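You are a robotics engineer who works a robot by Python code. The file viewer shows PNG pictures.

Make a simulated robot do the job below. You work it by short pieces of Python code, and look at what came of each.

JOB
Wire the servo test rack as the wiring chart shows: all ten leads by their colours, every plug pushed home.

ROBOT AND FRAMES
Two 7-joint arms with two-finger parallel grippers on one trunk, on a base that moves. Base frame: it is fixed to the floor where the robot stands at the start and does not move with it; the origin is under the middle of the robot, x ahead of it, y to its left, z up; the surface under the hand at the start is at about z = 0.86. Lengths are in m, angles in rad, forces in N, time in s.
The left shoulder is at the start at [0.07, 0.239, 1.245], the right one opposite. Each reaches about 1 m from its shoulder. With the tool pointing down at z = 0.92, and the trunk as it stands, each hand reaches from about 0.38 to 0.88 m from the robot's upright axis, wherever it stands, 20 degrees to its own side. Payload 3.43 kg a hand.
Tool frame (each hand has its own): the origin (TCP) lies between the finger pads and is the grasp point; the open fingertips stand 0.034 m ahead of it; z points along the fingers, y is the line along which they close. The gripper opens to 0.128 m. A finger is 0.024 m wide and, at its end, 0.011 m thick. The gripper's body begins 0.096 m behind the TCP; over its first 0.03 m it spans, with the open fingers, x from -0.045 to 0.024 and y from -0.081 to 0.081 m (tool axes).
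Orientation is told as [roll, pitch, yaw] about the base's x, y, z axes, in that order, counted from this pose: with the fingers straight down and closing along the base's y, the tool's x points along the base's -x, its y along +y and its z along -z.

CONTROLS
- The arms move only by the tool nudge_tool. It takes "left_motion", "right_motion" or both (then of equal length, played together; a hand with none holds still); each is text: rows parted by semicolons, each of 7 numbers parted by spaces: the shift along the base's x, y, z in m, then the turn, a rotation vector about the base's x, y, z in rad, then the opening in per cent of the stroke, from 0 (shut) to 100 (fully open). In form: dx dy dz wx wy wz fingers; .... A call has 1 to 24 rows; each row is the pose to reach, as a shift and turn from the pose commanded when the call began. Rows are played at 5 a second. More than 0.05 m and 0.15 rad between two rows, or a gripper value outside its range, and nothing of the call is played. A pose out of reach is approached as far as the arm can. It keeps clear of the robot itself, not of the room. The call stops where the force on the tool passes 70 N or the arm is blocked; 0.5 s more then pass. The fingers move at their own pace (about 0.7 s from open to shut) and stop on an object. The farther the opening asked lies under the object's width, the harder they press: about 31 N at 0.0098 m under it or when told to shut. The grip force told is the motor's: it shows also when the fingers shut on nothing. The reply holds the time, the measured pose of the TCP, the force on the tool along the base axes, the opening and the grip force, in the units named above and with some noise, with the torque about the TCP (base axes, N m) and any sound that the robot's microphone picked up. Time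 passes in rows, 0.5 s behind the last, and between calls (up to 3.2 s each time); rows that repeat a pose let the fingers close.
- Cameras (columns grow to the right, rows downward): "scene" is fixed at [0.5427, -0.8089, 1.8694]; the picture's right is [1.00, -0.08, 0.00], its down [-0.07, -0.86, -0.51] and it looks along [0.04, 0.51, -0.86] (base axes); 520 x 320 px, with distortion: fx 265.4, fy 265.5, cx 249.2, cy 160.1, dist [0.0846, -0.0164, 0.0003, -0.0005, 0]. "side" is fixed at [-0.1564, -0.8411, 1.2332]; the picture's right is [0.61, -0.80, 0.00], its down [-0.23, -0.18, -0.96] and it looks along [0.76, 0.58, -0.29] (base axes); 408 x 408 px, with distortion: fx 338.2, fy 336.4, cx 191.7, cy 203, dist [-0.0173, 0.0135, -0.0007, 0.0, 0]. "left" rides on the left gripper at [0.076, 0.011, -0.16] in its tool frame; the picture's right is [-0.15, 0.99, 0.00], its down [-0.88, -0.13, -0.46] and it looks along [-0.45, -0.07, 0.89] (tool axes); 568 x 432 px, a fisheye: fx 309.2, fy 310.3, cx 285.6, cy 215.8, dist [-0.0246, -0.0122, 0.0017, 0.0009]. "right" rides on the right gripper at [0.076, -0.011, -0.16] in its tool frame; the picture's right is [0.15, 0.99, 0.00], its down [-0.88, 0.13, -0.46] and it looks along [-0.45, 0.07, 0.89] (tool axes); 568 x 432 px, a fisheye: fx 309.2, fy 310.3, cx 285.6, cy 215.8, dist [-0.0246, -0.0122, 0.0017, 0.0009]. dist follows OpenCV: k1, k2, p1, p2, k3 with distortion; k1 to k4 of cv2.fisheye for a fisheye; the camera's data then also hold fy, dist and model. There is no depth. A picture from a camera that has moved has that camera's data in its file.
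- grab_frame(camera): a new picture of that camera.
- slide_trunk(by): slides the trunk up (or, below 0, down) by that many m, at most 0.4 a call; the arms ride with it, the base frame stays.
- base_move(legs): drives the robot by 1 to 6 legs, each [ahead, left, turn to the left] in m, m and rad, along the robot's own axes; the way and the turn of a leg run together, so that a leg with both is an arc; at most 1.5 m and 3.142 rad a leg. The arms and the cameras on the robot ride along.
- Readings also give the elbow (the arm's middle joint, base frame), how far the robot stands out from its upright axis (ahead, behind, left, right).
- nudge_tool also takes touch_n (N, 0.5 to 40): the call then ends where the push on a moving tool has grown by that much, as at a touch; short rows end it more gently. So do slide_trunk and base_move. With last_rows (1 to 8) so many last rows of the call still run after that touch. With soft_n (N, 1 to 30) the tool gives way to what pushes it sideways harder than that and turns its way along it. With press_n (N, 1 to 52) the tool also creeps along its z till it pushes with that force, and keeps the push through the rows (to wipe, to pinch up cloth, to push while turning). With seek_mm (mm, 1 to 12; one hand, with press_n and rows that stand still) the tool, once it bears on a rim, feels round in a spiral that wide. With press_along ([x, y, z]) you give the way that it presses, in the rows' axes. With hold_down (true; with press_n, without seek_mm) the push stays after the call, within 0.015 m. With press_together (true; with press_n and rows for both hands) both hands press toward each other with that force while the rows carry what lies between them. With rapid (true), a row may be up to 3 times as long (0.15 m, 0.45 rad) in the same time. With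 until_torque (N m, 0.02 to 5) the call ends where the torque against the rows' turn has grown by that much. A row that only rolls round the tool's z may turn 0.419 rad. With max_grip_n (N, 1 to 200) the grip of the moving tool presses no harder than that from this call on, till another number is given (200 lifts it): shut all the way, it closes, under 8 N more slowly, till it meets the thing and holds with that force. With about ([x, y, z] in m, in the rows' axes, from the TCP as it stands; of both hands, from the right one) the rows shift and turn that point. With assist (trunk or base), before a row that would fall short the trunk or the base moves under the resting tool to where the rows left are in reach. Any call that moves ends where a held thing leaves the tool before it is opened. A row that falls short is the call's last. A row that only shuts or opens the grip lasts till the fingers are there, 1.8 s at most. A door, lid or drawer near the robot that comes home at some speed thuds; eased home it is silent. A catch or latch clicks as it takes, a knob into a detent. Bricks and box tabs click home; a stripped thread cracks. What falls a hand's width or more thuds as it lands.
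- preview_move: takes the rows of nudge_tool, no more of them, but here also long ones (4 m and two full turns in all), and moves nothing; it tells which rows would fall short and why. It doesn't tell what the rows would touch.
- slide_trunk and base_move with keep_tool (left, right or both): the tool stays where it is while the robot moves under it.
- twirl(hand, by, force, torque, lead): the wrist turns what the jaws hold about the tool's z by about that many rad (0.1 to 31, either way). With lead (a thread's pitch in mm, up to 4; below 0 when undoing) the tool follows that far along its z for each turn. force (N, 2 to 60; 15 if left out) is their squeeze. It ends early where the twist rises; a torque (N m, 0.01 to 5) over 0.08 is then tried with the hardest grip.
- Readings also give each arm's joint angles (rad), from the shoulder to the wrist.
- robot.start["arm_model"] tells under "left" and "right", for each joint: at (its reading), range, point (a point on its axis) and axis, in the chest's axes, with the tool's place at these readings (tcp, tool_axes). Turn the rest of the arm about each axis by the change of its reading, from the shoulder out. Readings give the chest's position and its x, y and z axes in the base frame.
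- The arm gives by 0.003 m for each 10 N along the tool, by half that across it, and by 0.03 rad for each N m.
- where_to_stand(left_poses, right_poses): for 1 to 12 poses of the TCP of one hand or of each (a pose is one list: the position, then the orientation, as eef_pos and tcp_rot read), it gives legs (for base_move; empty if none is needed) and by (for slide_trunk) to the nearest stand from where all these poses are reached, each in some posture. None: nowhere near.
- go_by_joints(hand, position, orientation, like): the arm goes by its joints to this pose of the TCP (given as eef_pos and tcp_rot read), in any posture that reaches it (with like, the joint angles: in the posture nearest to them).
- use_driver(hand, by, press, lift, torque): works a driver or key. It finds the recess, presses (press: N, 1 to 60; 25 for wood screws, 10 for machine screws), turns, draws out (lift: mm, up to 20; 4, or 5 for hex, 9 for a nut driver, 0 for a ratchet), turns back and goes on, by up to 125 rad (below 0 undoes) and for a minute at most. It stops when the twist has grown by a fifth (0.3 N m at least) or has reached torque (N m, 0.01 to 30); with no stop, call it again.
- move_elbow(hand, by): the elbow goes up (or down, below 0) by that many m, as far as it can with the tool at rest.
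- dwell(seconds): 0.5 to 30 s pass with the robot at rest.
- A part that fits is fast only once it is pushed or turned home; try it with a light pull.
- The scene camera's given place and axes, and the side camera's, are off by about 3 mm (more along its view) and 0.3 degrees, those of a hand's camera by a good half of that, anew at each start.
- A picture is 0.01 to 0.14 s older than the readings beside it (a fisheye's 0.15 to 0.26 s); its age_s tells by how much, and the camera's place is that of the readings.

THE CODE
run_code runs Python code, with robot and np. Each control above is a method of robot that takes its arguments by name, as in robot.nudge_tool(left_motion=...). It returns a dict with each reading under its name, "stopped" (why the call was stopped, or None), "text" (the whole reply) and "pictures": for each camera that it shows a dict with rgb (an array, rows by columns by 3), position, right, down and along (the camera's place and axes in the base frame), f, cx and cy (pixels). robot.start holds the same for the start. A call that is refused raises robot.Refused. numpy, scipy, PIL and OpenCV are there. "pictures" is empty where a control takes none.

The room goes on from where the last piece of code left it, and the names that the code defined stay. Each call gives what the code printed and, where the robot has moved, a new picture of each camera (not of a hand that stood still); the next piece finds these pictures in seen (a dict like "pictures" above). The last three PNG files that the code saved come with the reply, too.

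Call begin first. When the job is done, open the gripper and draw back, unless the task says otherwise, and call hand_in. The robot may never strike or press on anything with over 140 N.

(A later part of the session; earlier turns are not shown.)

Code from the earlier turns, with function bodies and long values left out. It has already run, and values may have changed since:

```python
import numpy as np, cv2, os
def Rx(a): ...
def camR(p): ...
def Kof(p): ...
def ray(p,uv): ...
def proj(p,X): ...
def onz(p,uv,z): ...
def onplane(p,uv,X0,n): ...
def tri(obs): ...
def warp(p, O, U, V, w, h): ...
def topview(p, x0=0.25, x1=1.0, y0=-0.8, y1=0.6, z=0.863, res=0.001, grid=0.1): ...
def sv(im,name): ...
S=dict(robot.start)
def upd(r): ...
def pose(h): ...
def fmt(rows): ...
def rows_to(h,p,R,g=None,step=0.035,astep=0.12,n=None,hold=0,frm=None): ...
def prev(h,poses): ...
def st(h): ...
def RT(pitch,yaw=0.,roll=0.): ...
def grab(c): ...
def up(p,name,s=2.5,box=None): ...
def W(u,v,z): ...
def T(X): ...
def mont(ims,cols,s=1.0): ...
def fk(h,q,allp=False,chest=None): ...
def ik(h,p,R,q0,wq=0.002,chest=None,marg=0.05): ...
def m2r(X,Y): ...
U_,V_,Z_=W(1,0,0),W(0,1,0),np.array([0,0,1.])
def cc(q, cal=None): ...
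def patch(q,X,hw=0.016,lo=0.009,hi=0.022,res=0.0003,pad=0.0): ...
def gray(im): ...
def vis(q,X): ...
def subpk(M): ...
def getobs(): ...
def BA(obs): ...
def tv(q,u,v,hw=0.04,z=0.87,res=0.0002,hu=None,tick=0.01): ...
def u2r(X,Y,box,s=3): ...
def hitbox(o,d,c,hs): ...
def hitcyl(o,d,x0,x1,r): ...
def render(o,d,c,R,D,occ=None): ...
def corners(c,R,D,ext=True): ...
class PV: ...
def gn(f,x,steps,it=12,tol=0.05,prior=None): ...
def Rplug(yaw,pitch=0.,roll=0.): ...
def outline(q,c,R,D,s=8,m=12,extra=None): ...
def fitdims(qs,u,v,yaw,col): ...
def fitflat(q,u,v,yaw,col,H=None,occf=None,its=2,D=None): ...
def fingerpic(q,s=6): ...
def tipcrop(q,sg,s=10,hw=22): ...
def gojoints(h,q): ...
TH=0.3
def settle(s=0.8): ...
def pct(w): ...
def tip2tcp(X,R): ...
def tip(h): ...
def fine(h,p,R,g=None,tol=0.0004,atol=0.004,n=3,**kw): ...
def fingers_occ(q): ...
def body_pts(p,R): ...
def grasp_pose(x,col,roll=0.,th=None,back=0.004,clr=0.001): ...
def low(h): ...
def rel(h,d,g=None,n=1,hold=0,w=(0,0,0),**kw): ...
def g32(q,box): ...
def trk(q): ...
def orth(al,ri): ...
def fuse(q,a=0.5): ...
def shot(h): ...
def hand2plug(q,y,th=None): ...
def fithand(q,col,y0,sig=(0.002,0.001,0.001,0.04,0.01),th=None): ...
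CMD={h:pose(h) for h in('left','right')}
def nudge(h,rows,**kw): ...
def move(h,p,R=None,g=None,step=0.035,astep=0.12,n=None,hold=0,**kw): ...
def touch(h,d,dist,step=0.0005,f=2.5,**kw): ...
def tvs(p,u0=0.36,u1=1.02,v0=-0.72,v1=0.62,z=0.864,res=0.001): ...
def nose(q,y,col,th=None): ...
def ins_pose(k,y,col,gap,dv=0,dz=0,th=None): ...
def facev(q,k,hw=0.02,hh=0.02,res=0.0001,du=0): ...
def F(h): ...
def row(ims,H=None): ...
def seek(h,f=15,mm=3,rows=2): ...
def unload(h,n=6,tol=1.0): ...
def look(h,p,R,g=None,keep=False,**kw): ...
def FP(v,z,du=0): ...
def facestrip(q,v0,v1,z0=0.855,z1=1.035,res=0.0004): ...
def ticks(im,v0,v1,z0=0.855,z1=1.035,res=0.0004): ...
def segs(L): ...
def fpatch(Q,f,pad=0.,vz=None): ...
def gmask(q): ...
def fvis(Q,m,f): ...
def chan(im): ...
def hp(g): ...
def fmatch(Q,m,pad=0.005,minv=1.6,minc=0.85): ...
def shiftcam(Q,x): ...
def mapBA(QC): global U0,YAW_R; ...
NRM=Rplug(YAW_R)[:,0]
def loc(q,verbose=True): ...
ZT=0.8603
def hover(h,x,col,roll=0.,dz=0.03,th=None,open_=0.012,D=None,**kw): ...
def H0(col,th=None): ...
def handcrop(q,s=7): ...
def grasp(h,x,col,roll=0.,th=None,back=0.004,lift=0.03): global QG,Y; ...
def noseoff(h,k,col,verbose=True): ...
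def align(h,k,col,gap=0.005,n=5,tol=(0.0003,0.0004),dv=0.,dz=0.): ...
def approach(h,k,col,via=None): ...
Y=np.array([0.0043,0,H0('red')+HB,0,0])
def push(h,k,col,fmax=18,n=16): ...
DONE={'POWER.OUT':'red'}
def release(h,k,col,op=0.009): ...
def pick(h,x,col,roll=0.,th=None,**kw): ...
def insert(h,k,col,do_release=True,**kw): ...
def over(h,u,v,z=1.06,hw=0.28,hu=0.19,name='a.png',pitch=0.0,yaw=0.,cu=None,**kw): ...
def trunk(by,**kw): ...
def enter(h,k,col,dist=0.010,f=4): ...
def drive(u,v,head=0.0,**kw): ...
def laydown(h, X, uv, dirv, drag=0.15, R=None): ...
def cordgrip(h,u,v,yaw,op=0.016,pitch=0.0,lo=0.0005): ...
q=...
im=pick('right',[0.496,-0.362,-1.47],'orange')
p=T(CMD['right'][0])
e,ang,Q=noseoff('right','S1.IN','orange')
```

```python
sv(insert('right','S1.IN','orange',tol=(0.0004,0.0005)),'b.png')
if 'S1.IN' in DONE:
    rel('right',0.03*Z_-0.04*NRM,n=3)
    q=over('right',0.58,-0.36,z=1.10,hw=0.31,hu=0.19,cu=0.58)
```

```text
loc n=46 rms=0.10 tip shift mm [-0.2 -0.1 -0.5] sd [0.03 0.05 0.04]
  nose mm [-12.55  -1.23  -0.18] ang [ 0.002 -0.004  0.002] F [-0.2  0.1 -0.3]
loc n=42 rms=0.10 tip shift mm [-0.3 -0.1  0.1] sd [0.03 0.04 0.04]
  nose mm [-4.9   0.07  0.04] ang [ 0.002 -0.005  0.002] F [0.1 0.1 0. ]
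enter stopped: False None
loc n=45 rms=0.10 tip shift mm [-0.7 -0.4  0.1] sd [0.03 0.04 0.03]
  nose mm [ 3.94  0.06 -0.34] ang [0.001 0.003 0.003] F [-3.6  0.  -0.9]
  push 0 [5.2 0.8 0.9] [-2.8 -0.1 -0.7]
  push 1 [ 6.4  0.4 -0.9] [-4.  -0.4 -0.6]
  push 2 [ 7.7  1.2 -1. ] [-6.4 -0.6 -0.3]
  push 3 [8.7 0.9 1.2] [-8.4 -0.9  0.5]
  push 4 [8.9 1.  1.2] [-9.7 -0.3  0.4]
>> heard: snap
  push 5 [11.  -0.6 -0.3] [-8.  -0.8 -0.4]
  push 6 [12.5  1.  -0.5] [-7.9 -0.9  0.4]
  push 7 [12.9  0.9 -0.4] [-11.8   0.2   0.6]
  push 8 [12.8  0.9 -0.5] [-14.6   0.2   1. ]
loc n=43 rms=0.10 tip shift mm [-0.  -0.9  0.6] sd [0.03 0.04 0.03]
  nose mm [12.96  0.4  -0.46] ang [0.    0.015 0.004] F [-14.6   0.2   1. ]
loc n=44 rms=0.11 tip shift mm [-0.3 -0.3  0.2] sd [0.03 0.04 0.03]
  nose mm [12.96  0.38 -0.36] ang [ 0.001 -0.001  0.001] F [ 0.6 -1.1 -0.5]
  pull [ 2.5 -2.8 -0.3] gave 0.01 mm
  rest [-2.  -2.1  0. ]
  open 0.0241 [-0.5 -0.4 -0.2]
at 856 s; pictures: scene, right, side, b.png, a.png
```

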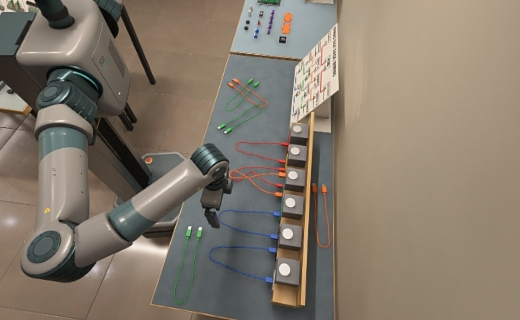

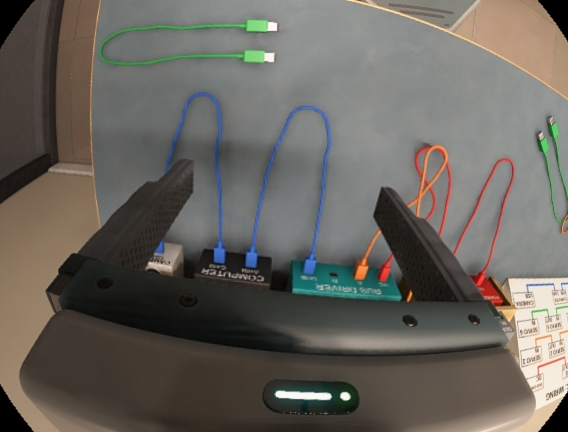

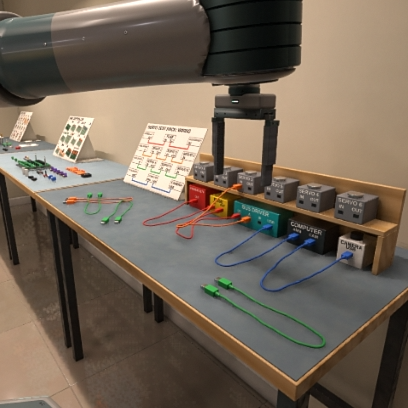

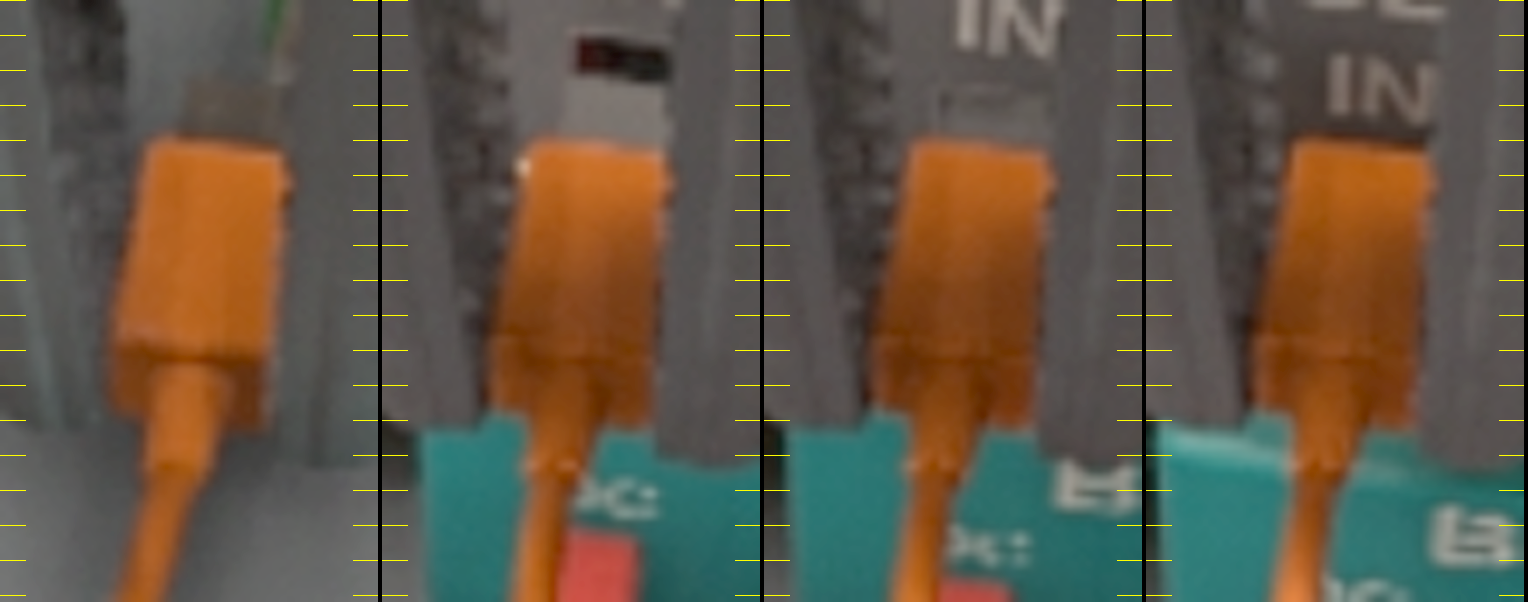

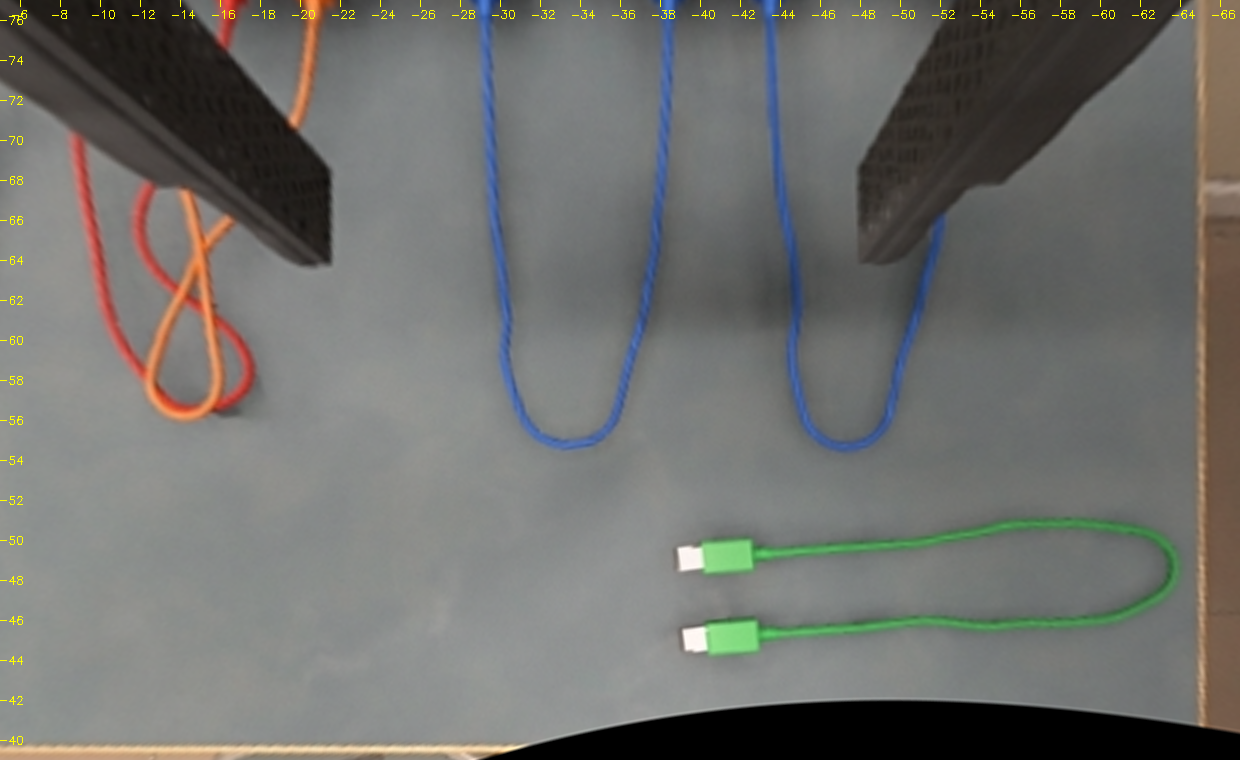

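```python
LB=-0.0005
move('right',W(0.49,-0.42,1.0),RT(TH,1.62),g=pct(0.027))
im=pick('right',[0.492,-0.414,1.62],'green')
move('right',W(0.52,-0.37,1.0),RT(TH,1.3),step=0.012)
move('right',W(0.64,-0.27,1.0),RT(TH,0.3),step=0.012)
move('right',W(0.68,-0.26,0.95),RT(TH,0.0),step=0.012)
approach('right','BUS.B','green'); settle(); e,ang,Q=noseoff('right','BUS.B','green'); st('right')
sv(row([im,handcrop(Q)]),'a.png')
```

```text
plug [ 0.4928 -0.4117  1.6298] rms 3.1 shift [0.0008 0.0023 0.0098]
plug [ 0.4914 -0.4119  1.6262] rms 3.4 shift [-0.0014 -0.0002 -0.0036]
touch: True low 0.8601
width 0.0147 F [-0.1 -0.2  0.1] low 0.8604
on table [ 0.0055 -0.      0.002  -0.      0.0049] rms 3.5
loc n=16 rms=0.07 tip shift mm [ 0.4 -1.   0.4] sd [0.07 0.09 0.07]
  nose mm [-11.62   0.43  -0.26] ang [-0.002  0.002 -0.002] F [ 0.3 -0.2 -0.1]
right pos [0.6467, -0.4227, 0.9195] rot [-0.003, -0.3, -0.246] F [0.2, 1.3, -0.5] T [0.02, -0.01, 0.02] w 0.0147 gf 31.6 q [1.388, 1.049, -1.653, 1.744, 1.171, -1.187, 1.038] elb [0.3067, -0.5929, 1.2243]
at 883 s; pictures: scene, right, side, a.png
```

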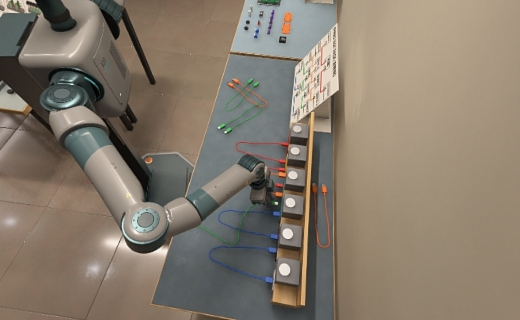

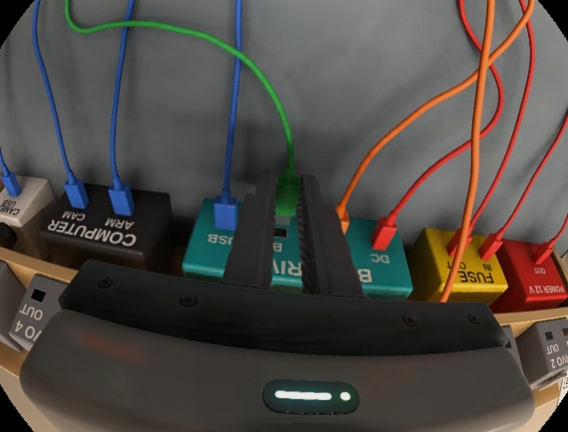

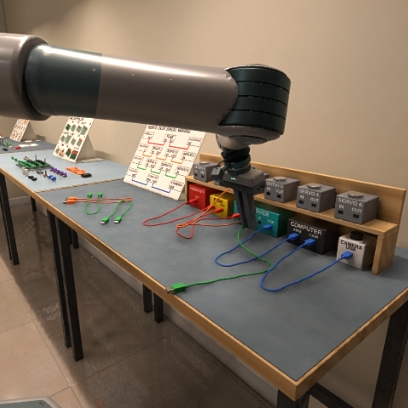

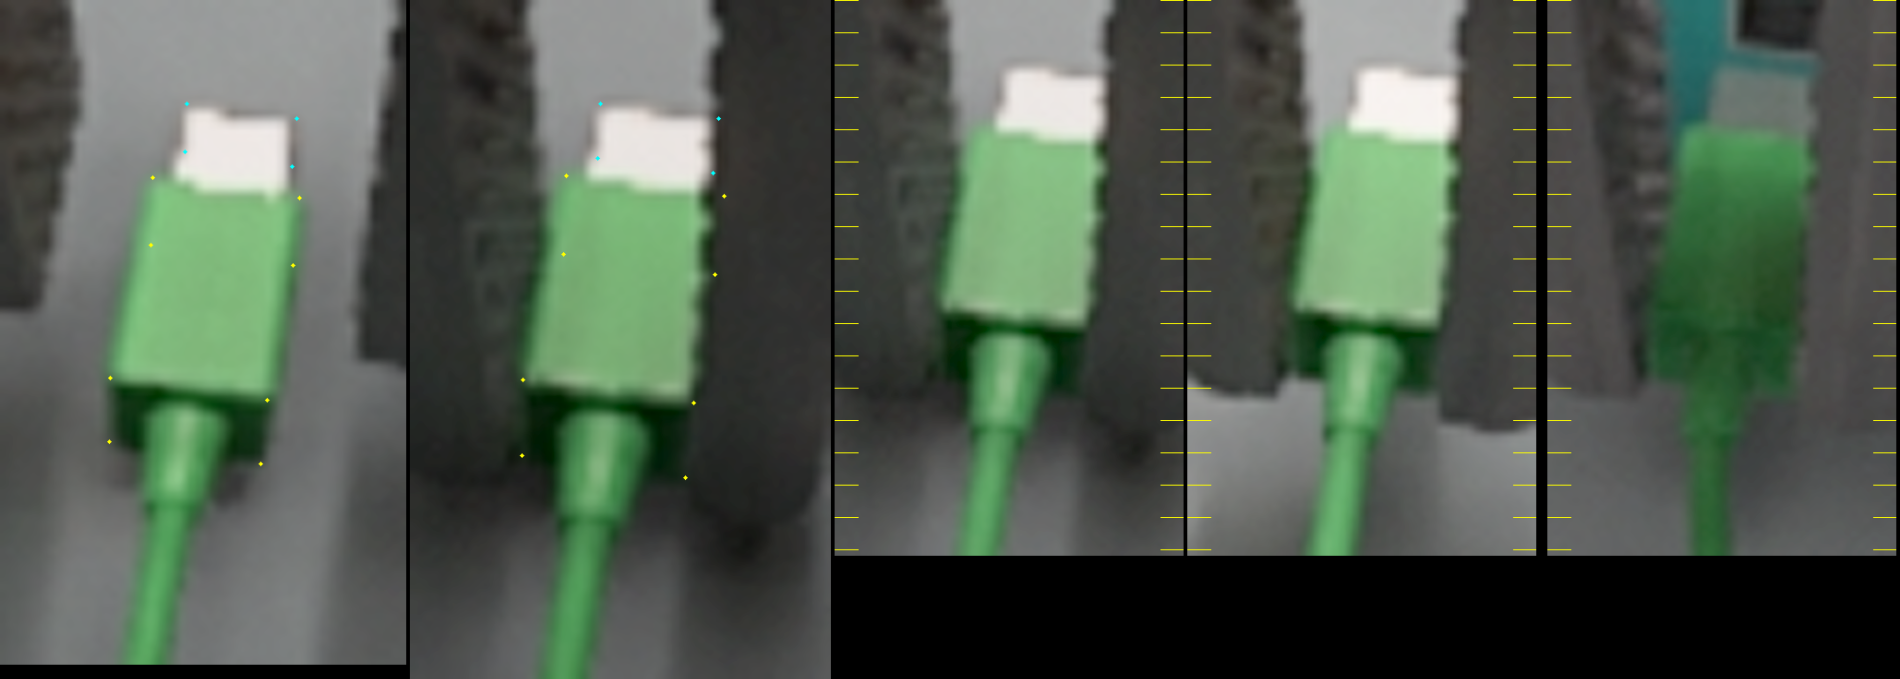

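```python
sd0=grab('side'); print(T(onz(sd0,(177,289),0.866)))
rel('right',-0.02*NRM+0.03*Z_,n=3)
move('right',W(0.70,-0.255,1.10),RT(TH,0.0),step=0.012)
move('right',W(0.72,-0.25,1.24),RT(TH,0.0),step=0.007,hold=2); settle(0.8)
sd=grab('side')
sv(row([cv2.resize(s['rgb'][150:330,130:330],None,fx=4.5,fy=4.5,interpolation=cv2.INTER_CUBIC) for s in(sd0,sd)]),'b.png')
```

```text
[[ 0.4029 -0.3674  0.866 ]]
at 893 s; pictures: scene, right, side, b.png
```

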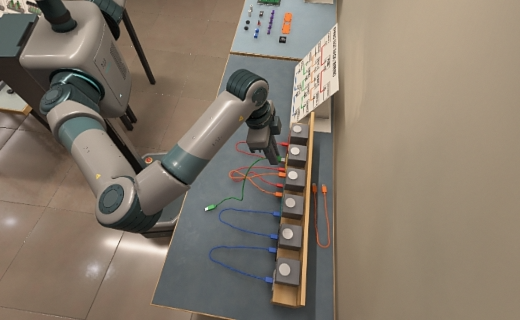

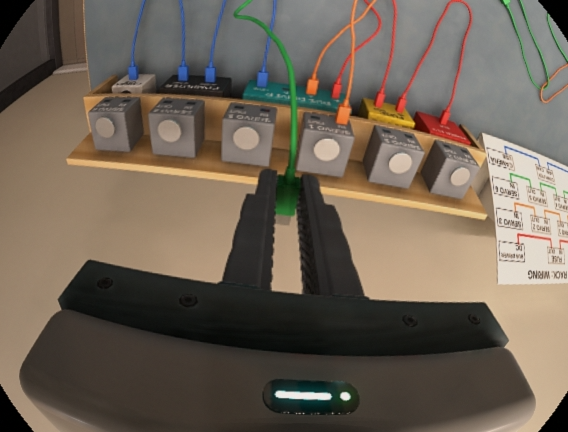

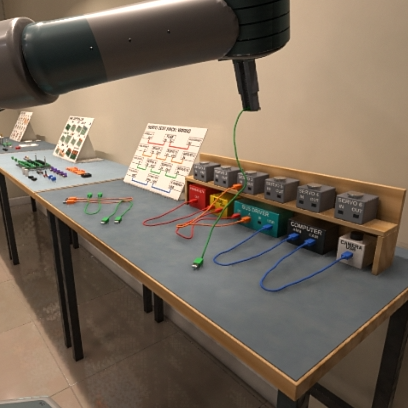

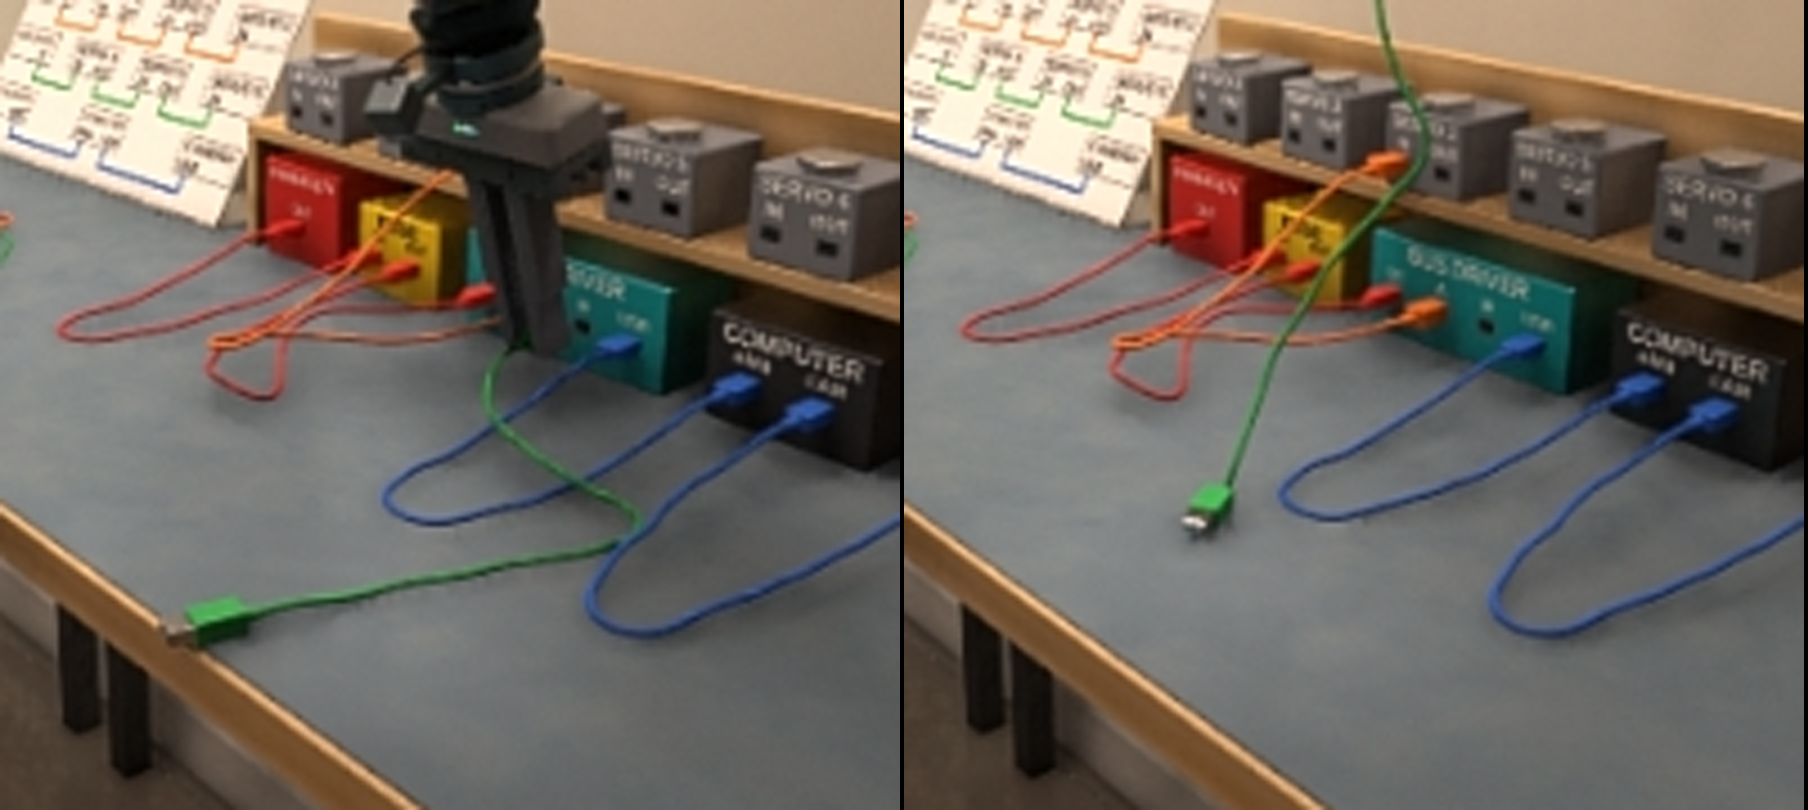

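```python
move('right',W(0.72,-0.36,1.16),RT(TH,0.3),step=0.008)
move('right',W(0.71,-0.38,1.04),RT(TH,0.5),step=0.008,hold=1); settle(0.5); sd0=grab('side')
move('right',W(0.69,-0.30,0.97),RT(TH,0.2),step=0.008)
move('right',W(0.69,-0.26,0.95),RT(TH,0.0),step=0.008)
approach('right','BUS.B','green'); settle(0.8)
sd=grab('side'); e,ang,Q=noseoff('right','BUS.B','green')
sv(row([cv2.resize(s['rgb'][150:330,130:330],None,fx=4.5,fy=4.5,interpolation=cv2.INTER_CUBIC) for s in(sd0,sd)]),'b.png')
```

```text
loc n=16 rms=0.05 tip shift mm [-0.4  0.4  0.5] sd [0.07 0.08 0.07]
  nose mm [-13.45  -0.31  -0.06] ang [ 0.001  0.001 -0.   ] F [-0.  -0.  -0.1]
at 909 s; pictures: scene, right, side, b.png
```

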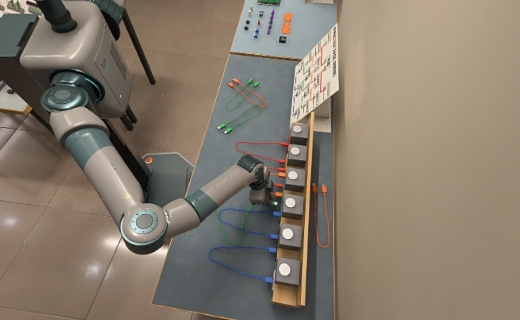

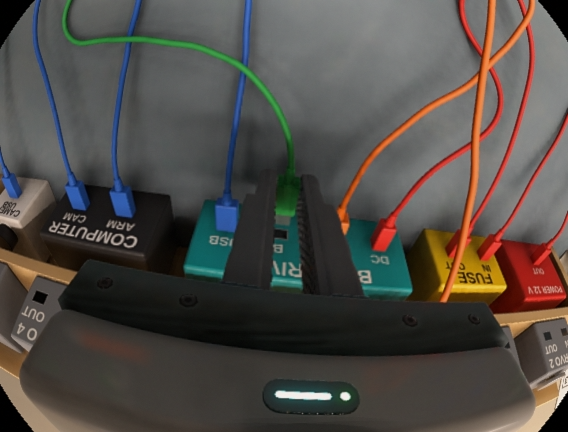

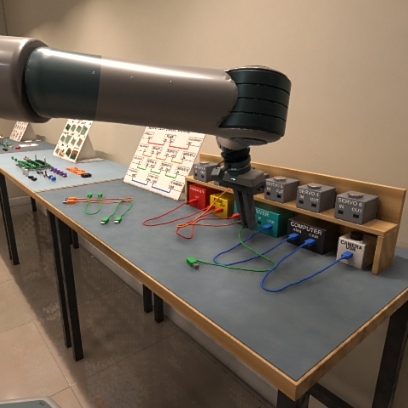

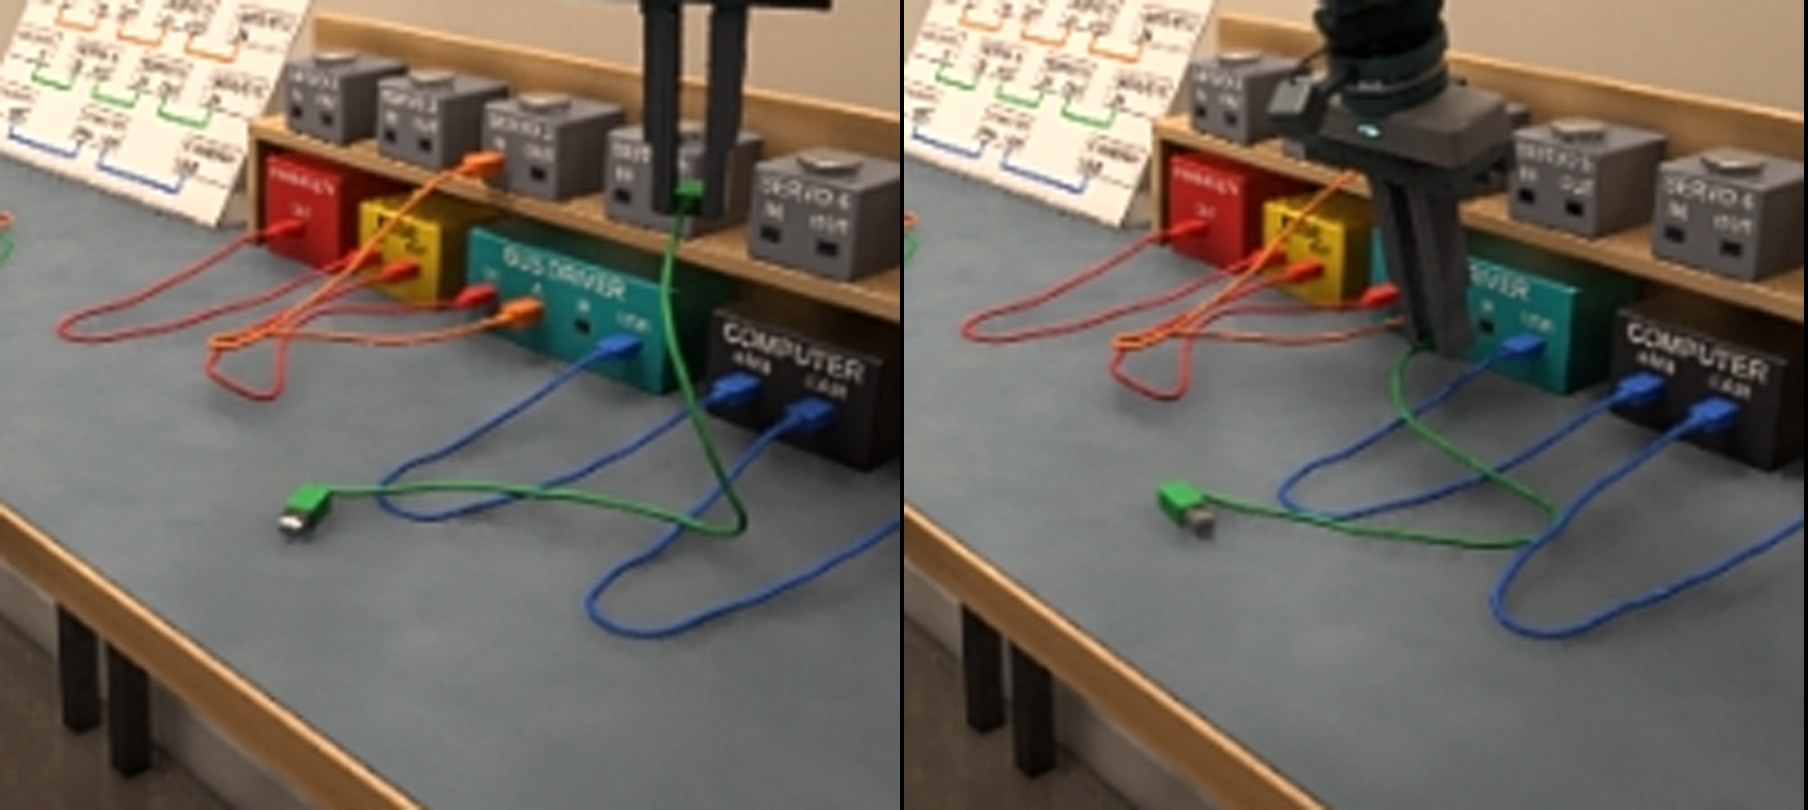

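```python
sv(insert('right','BUS.B','green',tol=(0.0004,0.0005)),'b.png')
if 'BUS.B' in DONE:
    rel('right',0.03*Z_-0.04*NRM,n=3)
    move('right',W(0.62,-0.28,1.04),RT(0.1))
    q=look('right',W(0.55,-0.30,1.0),RT(0.0),g=100)
    sv(tv(q,0.55,-0.33,0.17,z=0.866,res=0.0003,hu=0.11,tick=0.02),'a.png')
```

```text
loc n=16 rms=0.06 tip shift mm [-0.5  0.3  0.5] sd [0.07 0.08 0.07]
  nose mm [-13.51  -0.48  -0.03] ang [ 0.001  0.001 -0.   ] F [ 0.  -0.3  0.1]
loc n=13 rms=0.05 tip shift mm [-0.6 -0.4  0.5] sd [0.07 0.08 0.08]
  nose mm [-4.38  0.05  0.12] ang [ 0.001  0.003 -0.   ] F [-0.1 -0.2 -0.4]
enter stopped: False None
loc n=14 rms=0.09 tip shift mm [-0.4 -0.5  0.3] sd [0.06 0.08 0.05]
  nose mm [ 3.96 -0.11 -0.71] ang [ 0.001  0.007 -0.   ] F [-4.9 -0.  -0. ]
  push 0 [ 6.3  0.8 -1.3] [-3.1 -0.3 -2. ]
  push 1 [ 7.3  0.5 -1.8] [-5.3 -0.   0.2]
  push 2 [ 7.7  0.5 -1.7] [-6.3 -0.1  0.3]
  push 3 [ 8.5  0.3 -1. ] [-8.9 -0.8  1. ]
  push 4 [ 9.   1.4 -1.5] [-10.9  -1.    1. ]
>> heard: snap
  push 5 [11.3  0.1 -0.9] [-8.3 -1.2  0.3]
  push 6 [12.3  0.7 -1. ] [-10.3  -0.4   0.3]
  push 7 [12.4  0.8 -1. ] [-12.6  -0.7   0.9]
  push 8 [12.4  0.8 -1. ] [-16.   -0.6   2.1]
loc n=14 rms=0.09 tip shift mm [-0.  -0.3  0.5] sd [0.06 0.07 0.04]
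  nose mm [12.65 -0.06 -0.77] ang [-0.001  0.02  -0.001] F [-16.   -0.6   2.1]
loc n=13 rms=0.08 tip shift mm [-0.3 -0.7  0.8] sd [0.06 0.07 0.05]
  nose mm [12.6  -0.08 -0.63] ang [ 0.001  0.002 -0.001] F [ 0.3 -0.5  0. ]
  pull [ 2.9 -0.2 -0.4] gave 0.02 mm
  rest [-1.9 -0.8  0. ]
  open 0.0239 [-0.5  0.  -0.2]
at 939 s; pictures: scene, right, side, b.png, a.png
```

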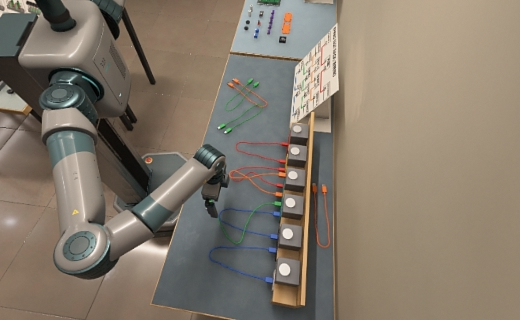

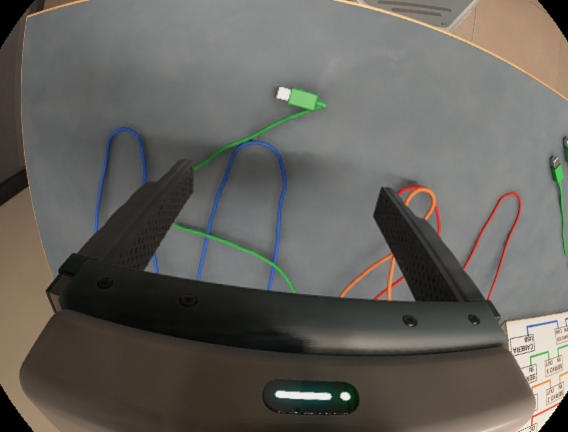

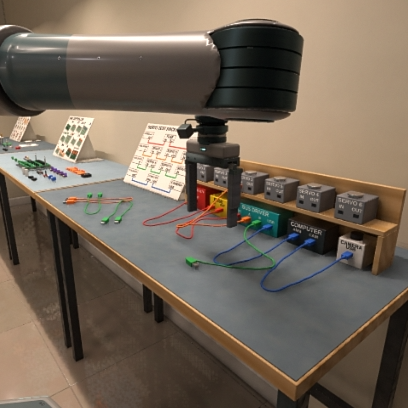

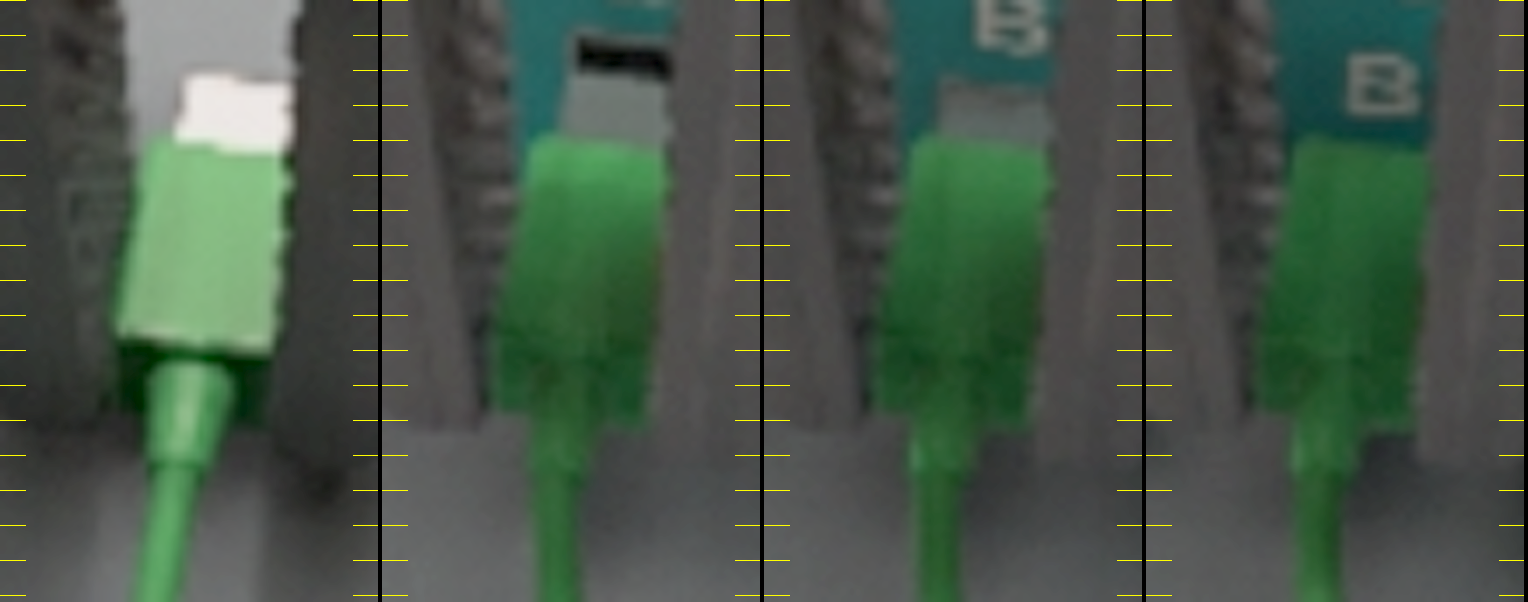

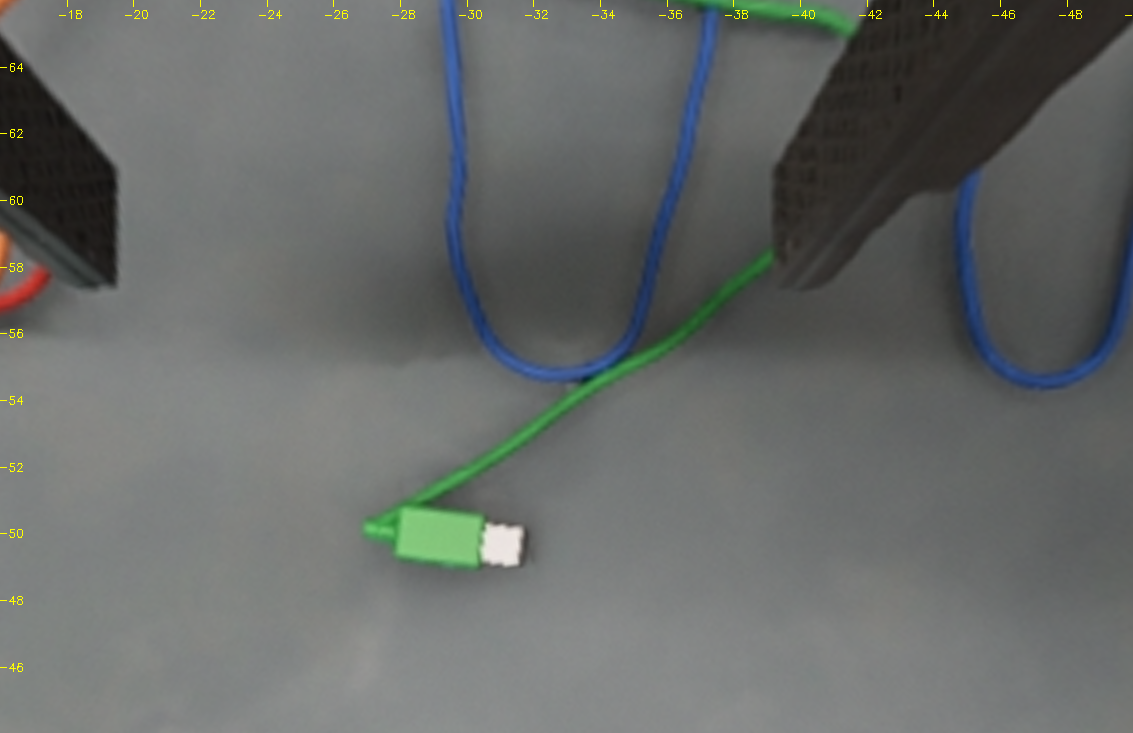

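```python
x,e,im=fitflat(q,0.499,-0.292,-1.68,'green'); print(x,e)
d=np.array([np.cos(x[2]),np.sin(x[2])]); g=x[:2]+d*(0.0125+0.005+0.012)+np.array([-0.001,0]); J=x[:2]-d*0.022; print(g,J)
yw=x[2]+np.pi
move('right',W(g[0],g[1],0.97),RT(0,yw),g=pct(0.020))
q2=look('right',tip2tcp(W(g[0],g[1],ZT+0.02),RT(0,yw)),RT(0,yw)); sv(fingerpic(q2,4),'b.png')
cordgrip('right',g[0],g[1],yw,op=0.020)
assert 0.009<S['right_gripper_width']<0.013
z=CMD['right'][0][2]
for a in np.linspace(0,-1.5,6)[1:]:
    c,s=np.cos(a),np.sin(a); r_=g-J; pt=J+np.array([c*r_[0]-s*r_[1],s*r_[0]+c*r_[1]])
    move('right',W(pt[0],pt[1],z),RT(0,yw+a),step=0.008,astep=0.1)
rel('right',[0,0,-0.0035],n=2,hold=1); rel('right',[0,0,0],g=pct(0.024),hold=4); rel('right',[0,0,0.04],n=3)
q=look('right',W(0.55,-0.28,1.0),RT(0.0),g=100)
sv(tv(q,0.53,-0.31,0.15,z=0.866,res=0.0003,hu=0.11,tick=0.02),'a.png')
```

```text
[ 0.4989 -0.2918 -1.708 ] 4.235035026601528
[ 0.4939 -0.3211] [ 0.5019 -0.27  ]
touch True low 0.8602
width 0.0107 31.0
at 964 s; pictures: scene, right, side, b.png, a.png
```

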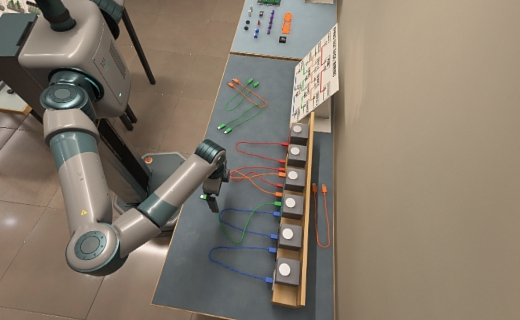

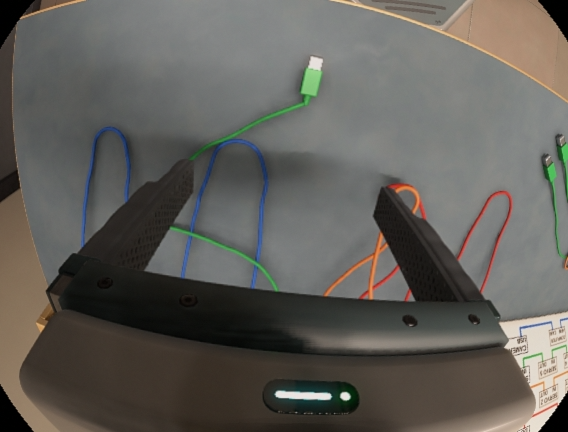

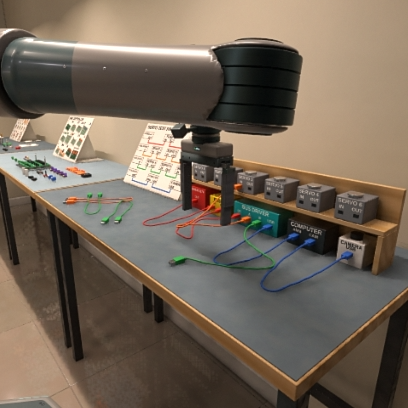

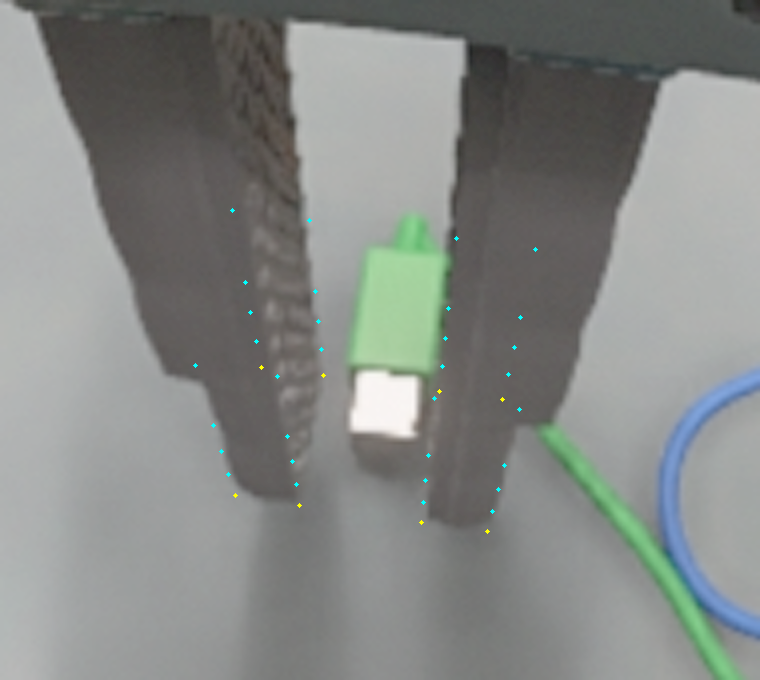

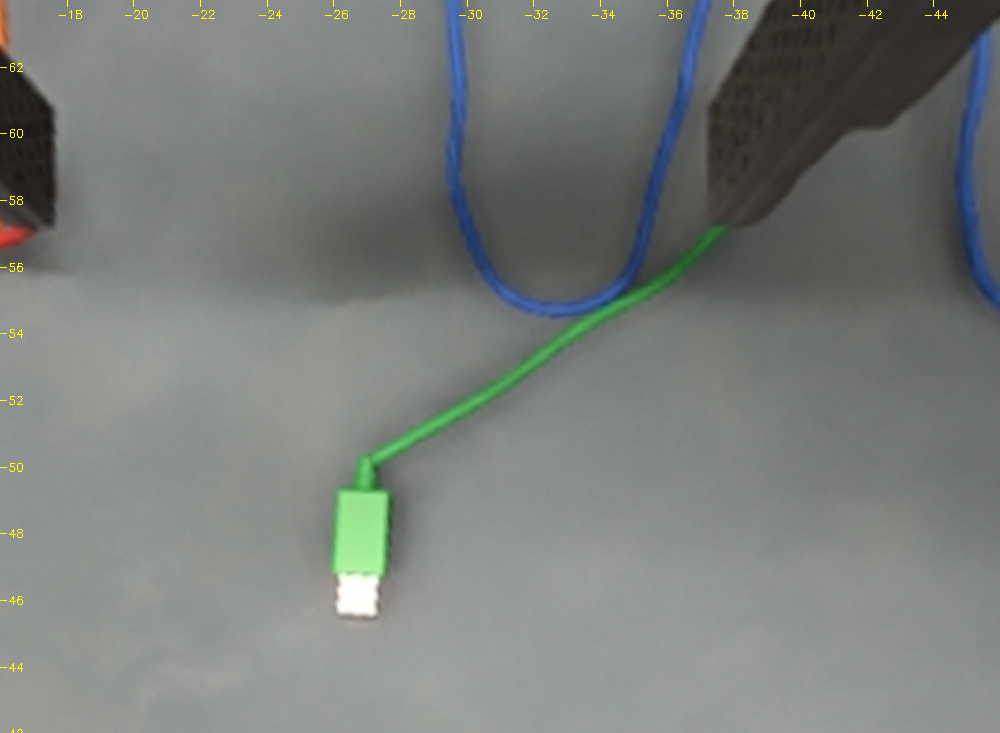

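```python
move('right',W(0.50,-0.27,1.0),RT(0.15,1.55),g=pct(0.027)); move('right',W(0.485,-0.268,0.99),RT(TH,3.09))
im=pick('right',[0.480,-0.268,3.09],'green'); Y[2]+=0.0002
move('right',W(0.50,-0.27,1.06),RT(TH,2.0),step=0.012,astep=0.08)
move('right',W(0.58,-0.33,1.12),RT(TH,0.9),step=0.012,astep=0.08)
move('right',W(0.67,-0.385,1.06),RT(TH,0.0),step=0.012,astep=0.08)
approach('right','S4.IN','green'); settle(); e,ang,Q=noseoff('right','S4.IN','green'); st('right')
sv(row([im,handcrop(Q)]),'a.png')
```

```text
plug [ 0.4802 -0.267   3.0664] rms 3.6 shift [ 0.0002  0.001  -0.0236]
plug [ 0.4799 -0.2678  3.0631] rms 3.6 shift [-0.0003 -0.0008 -0.0033]
touch: True low 0.8597
width 0.0149 F [-0.5 -0.5  1.3] low 0.8597
on table [ 0.004   0.0001  0.002  -0.      0.0035] rms 4.7
loc n=32 rms=0.11 tip shift mm [ 0.2 -0.7 -0.2] sd [0.04 0.06 0.05]
  nose mm [-12.62  -0.27   0.67] ang [-0.002 -0.001 -0.   ] F [ 0.1 -0.1 -0.3]
right pos [0.6146, -0.5505, 1.0136] rot [-0.004, -0.3, -0.241] F [-1.1, 1.2, 0.2] T [0.0, 0.01, 0.0] w 0.0149 gf 31.3 q [1.237, 1.264, -1.223, 1.7, 1.286, -1.375, 0.675] elb [0.2237, -0.6408, 1.2277]
at 996 s; pictures: scene, right, side, a.png
```

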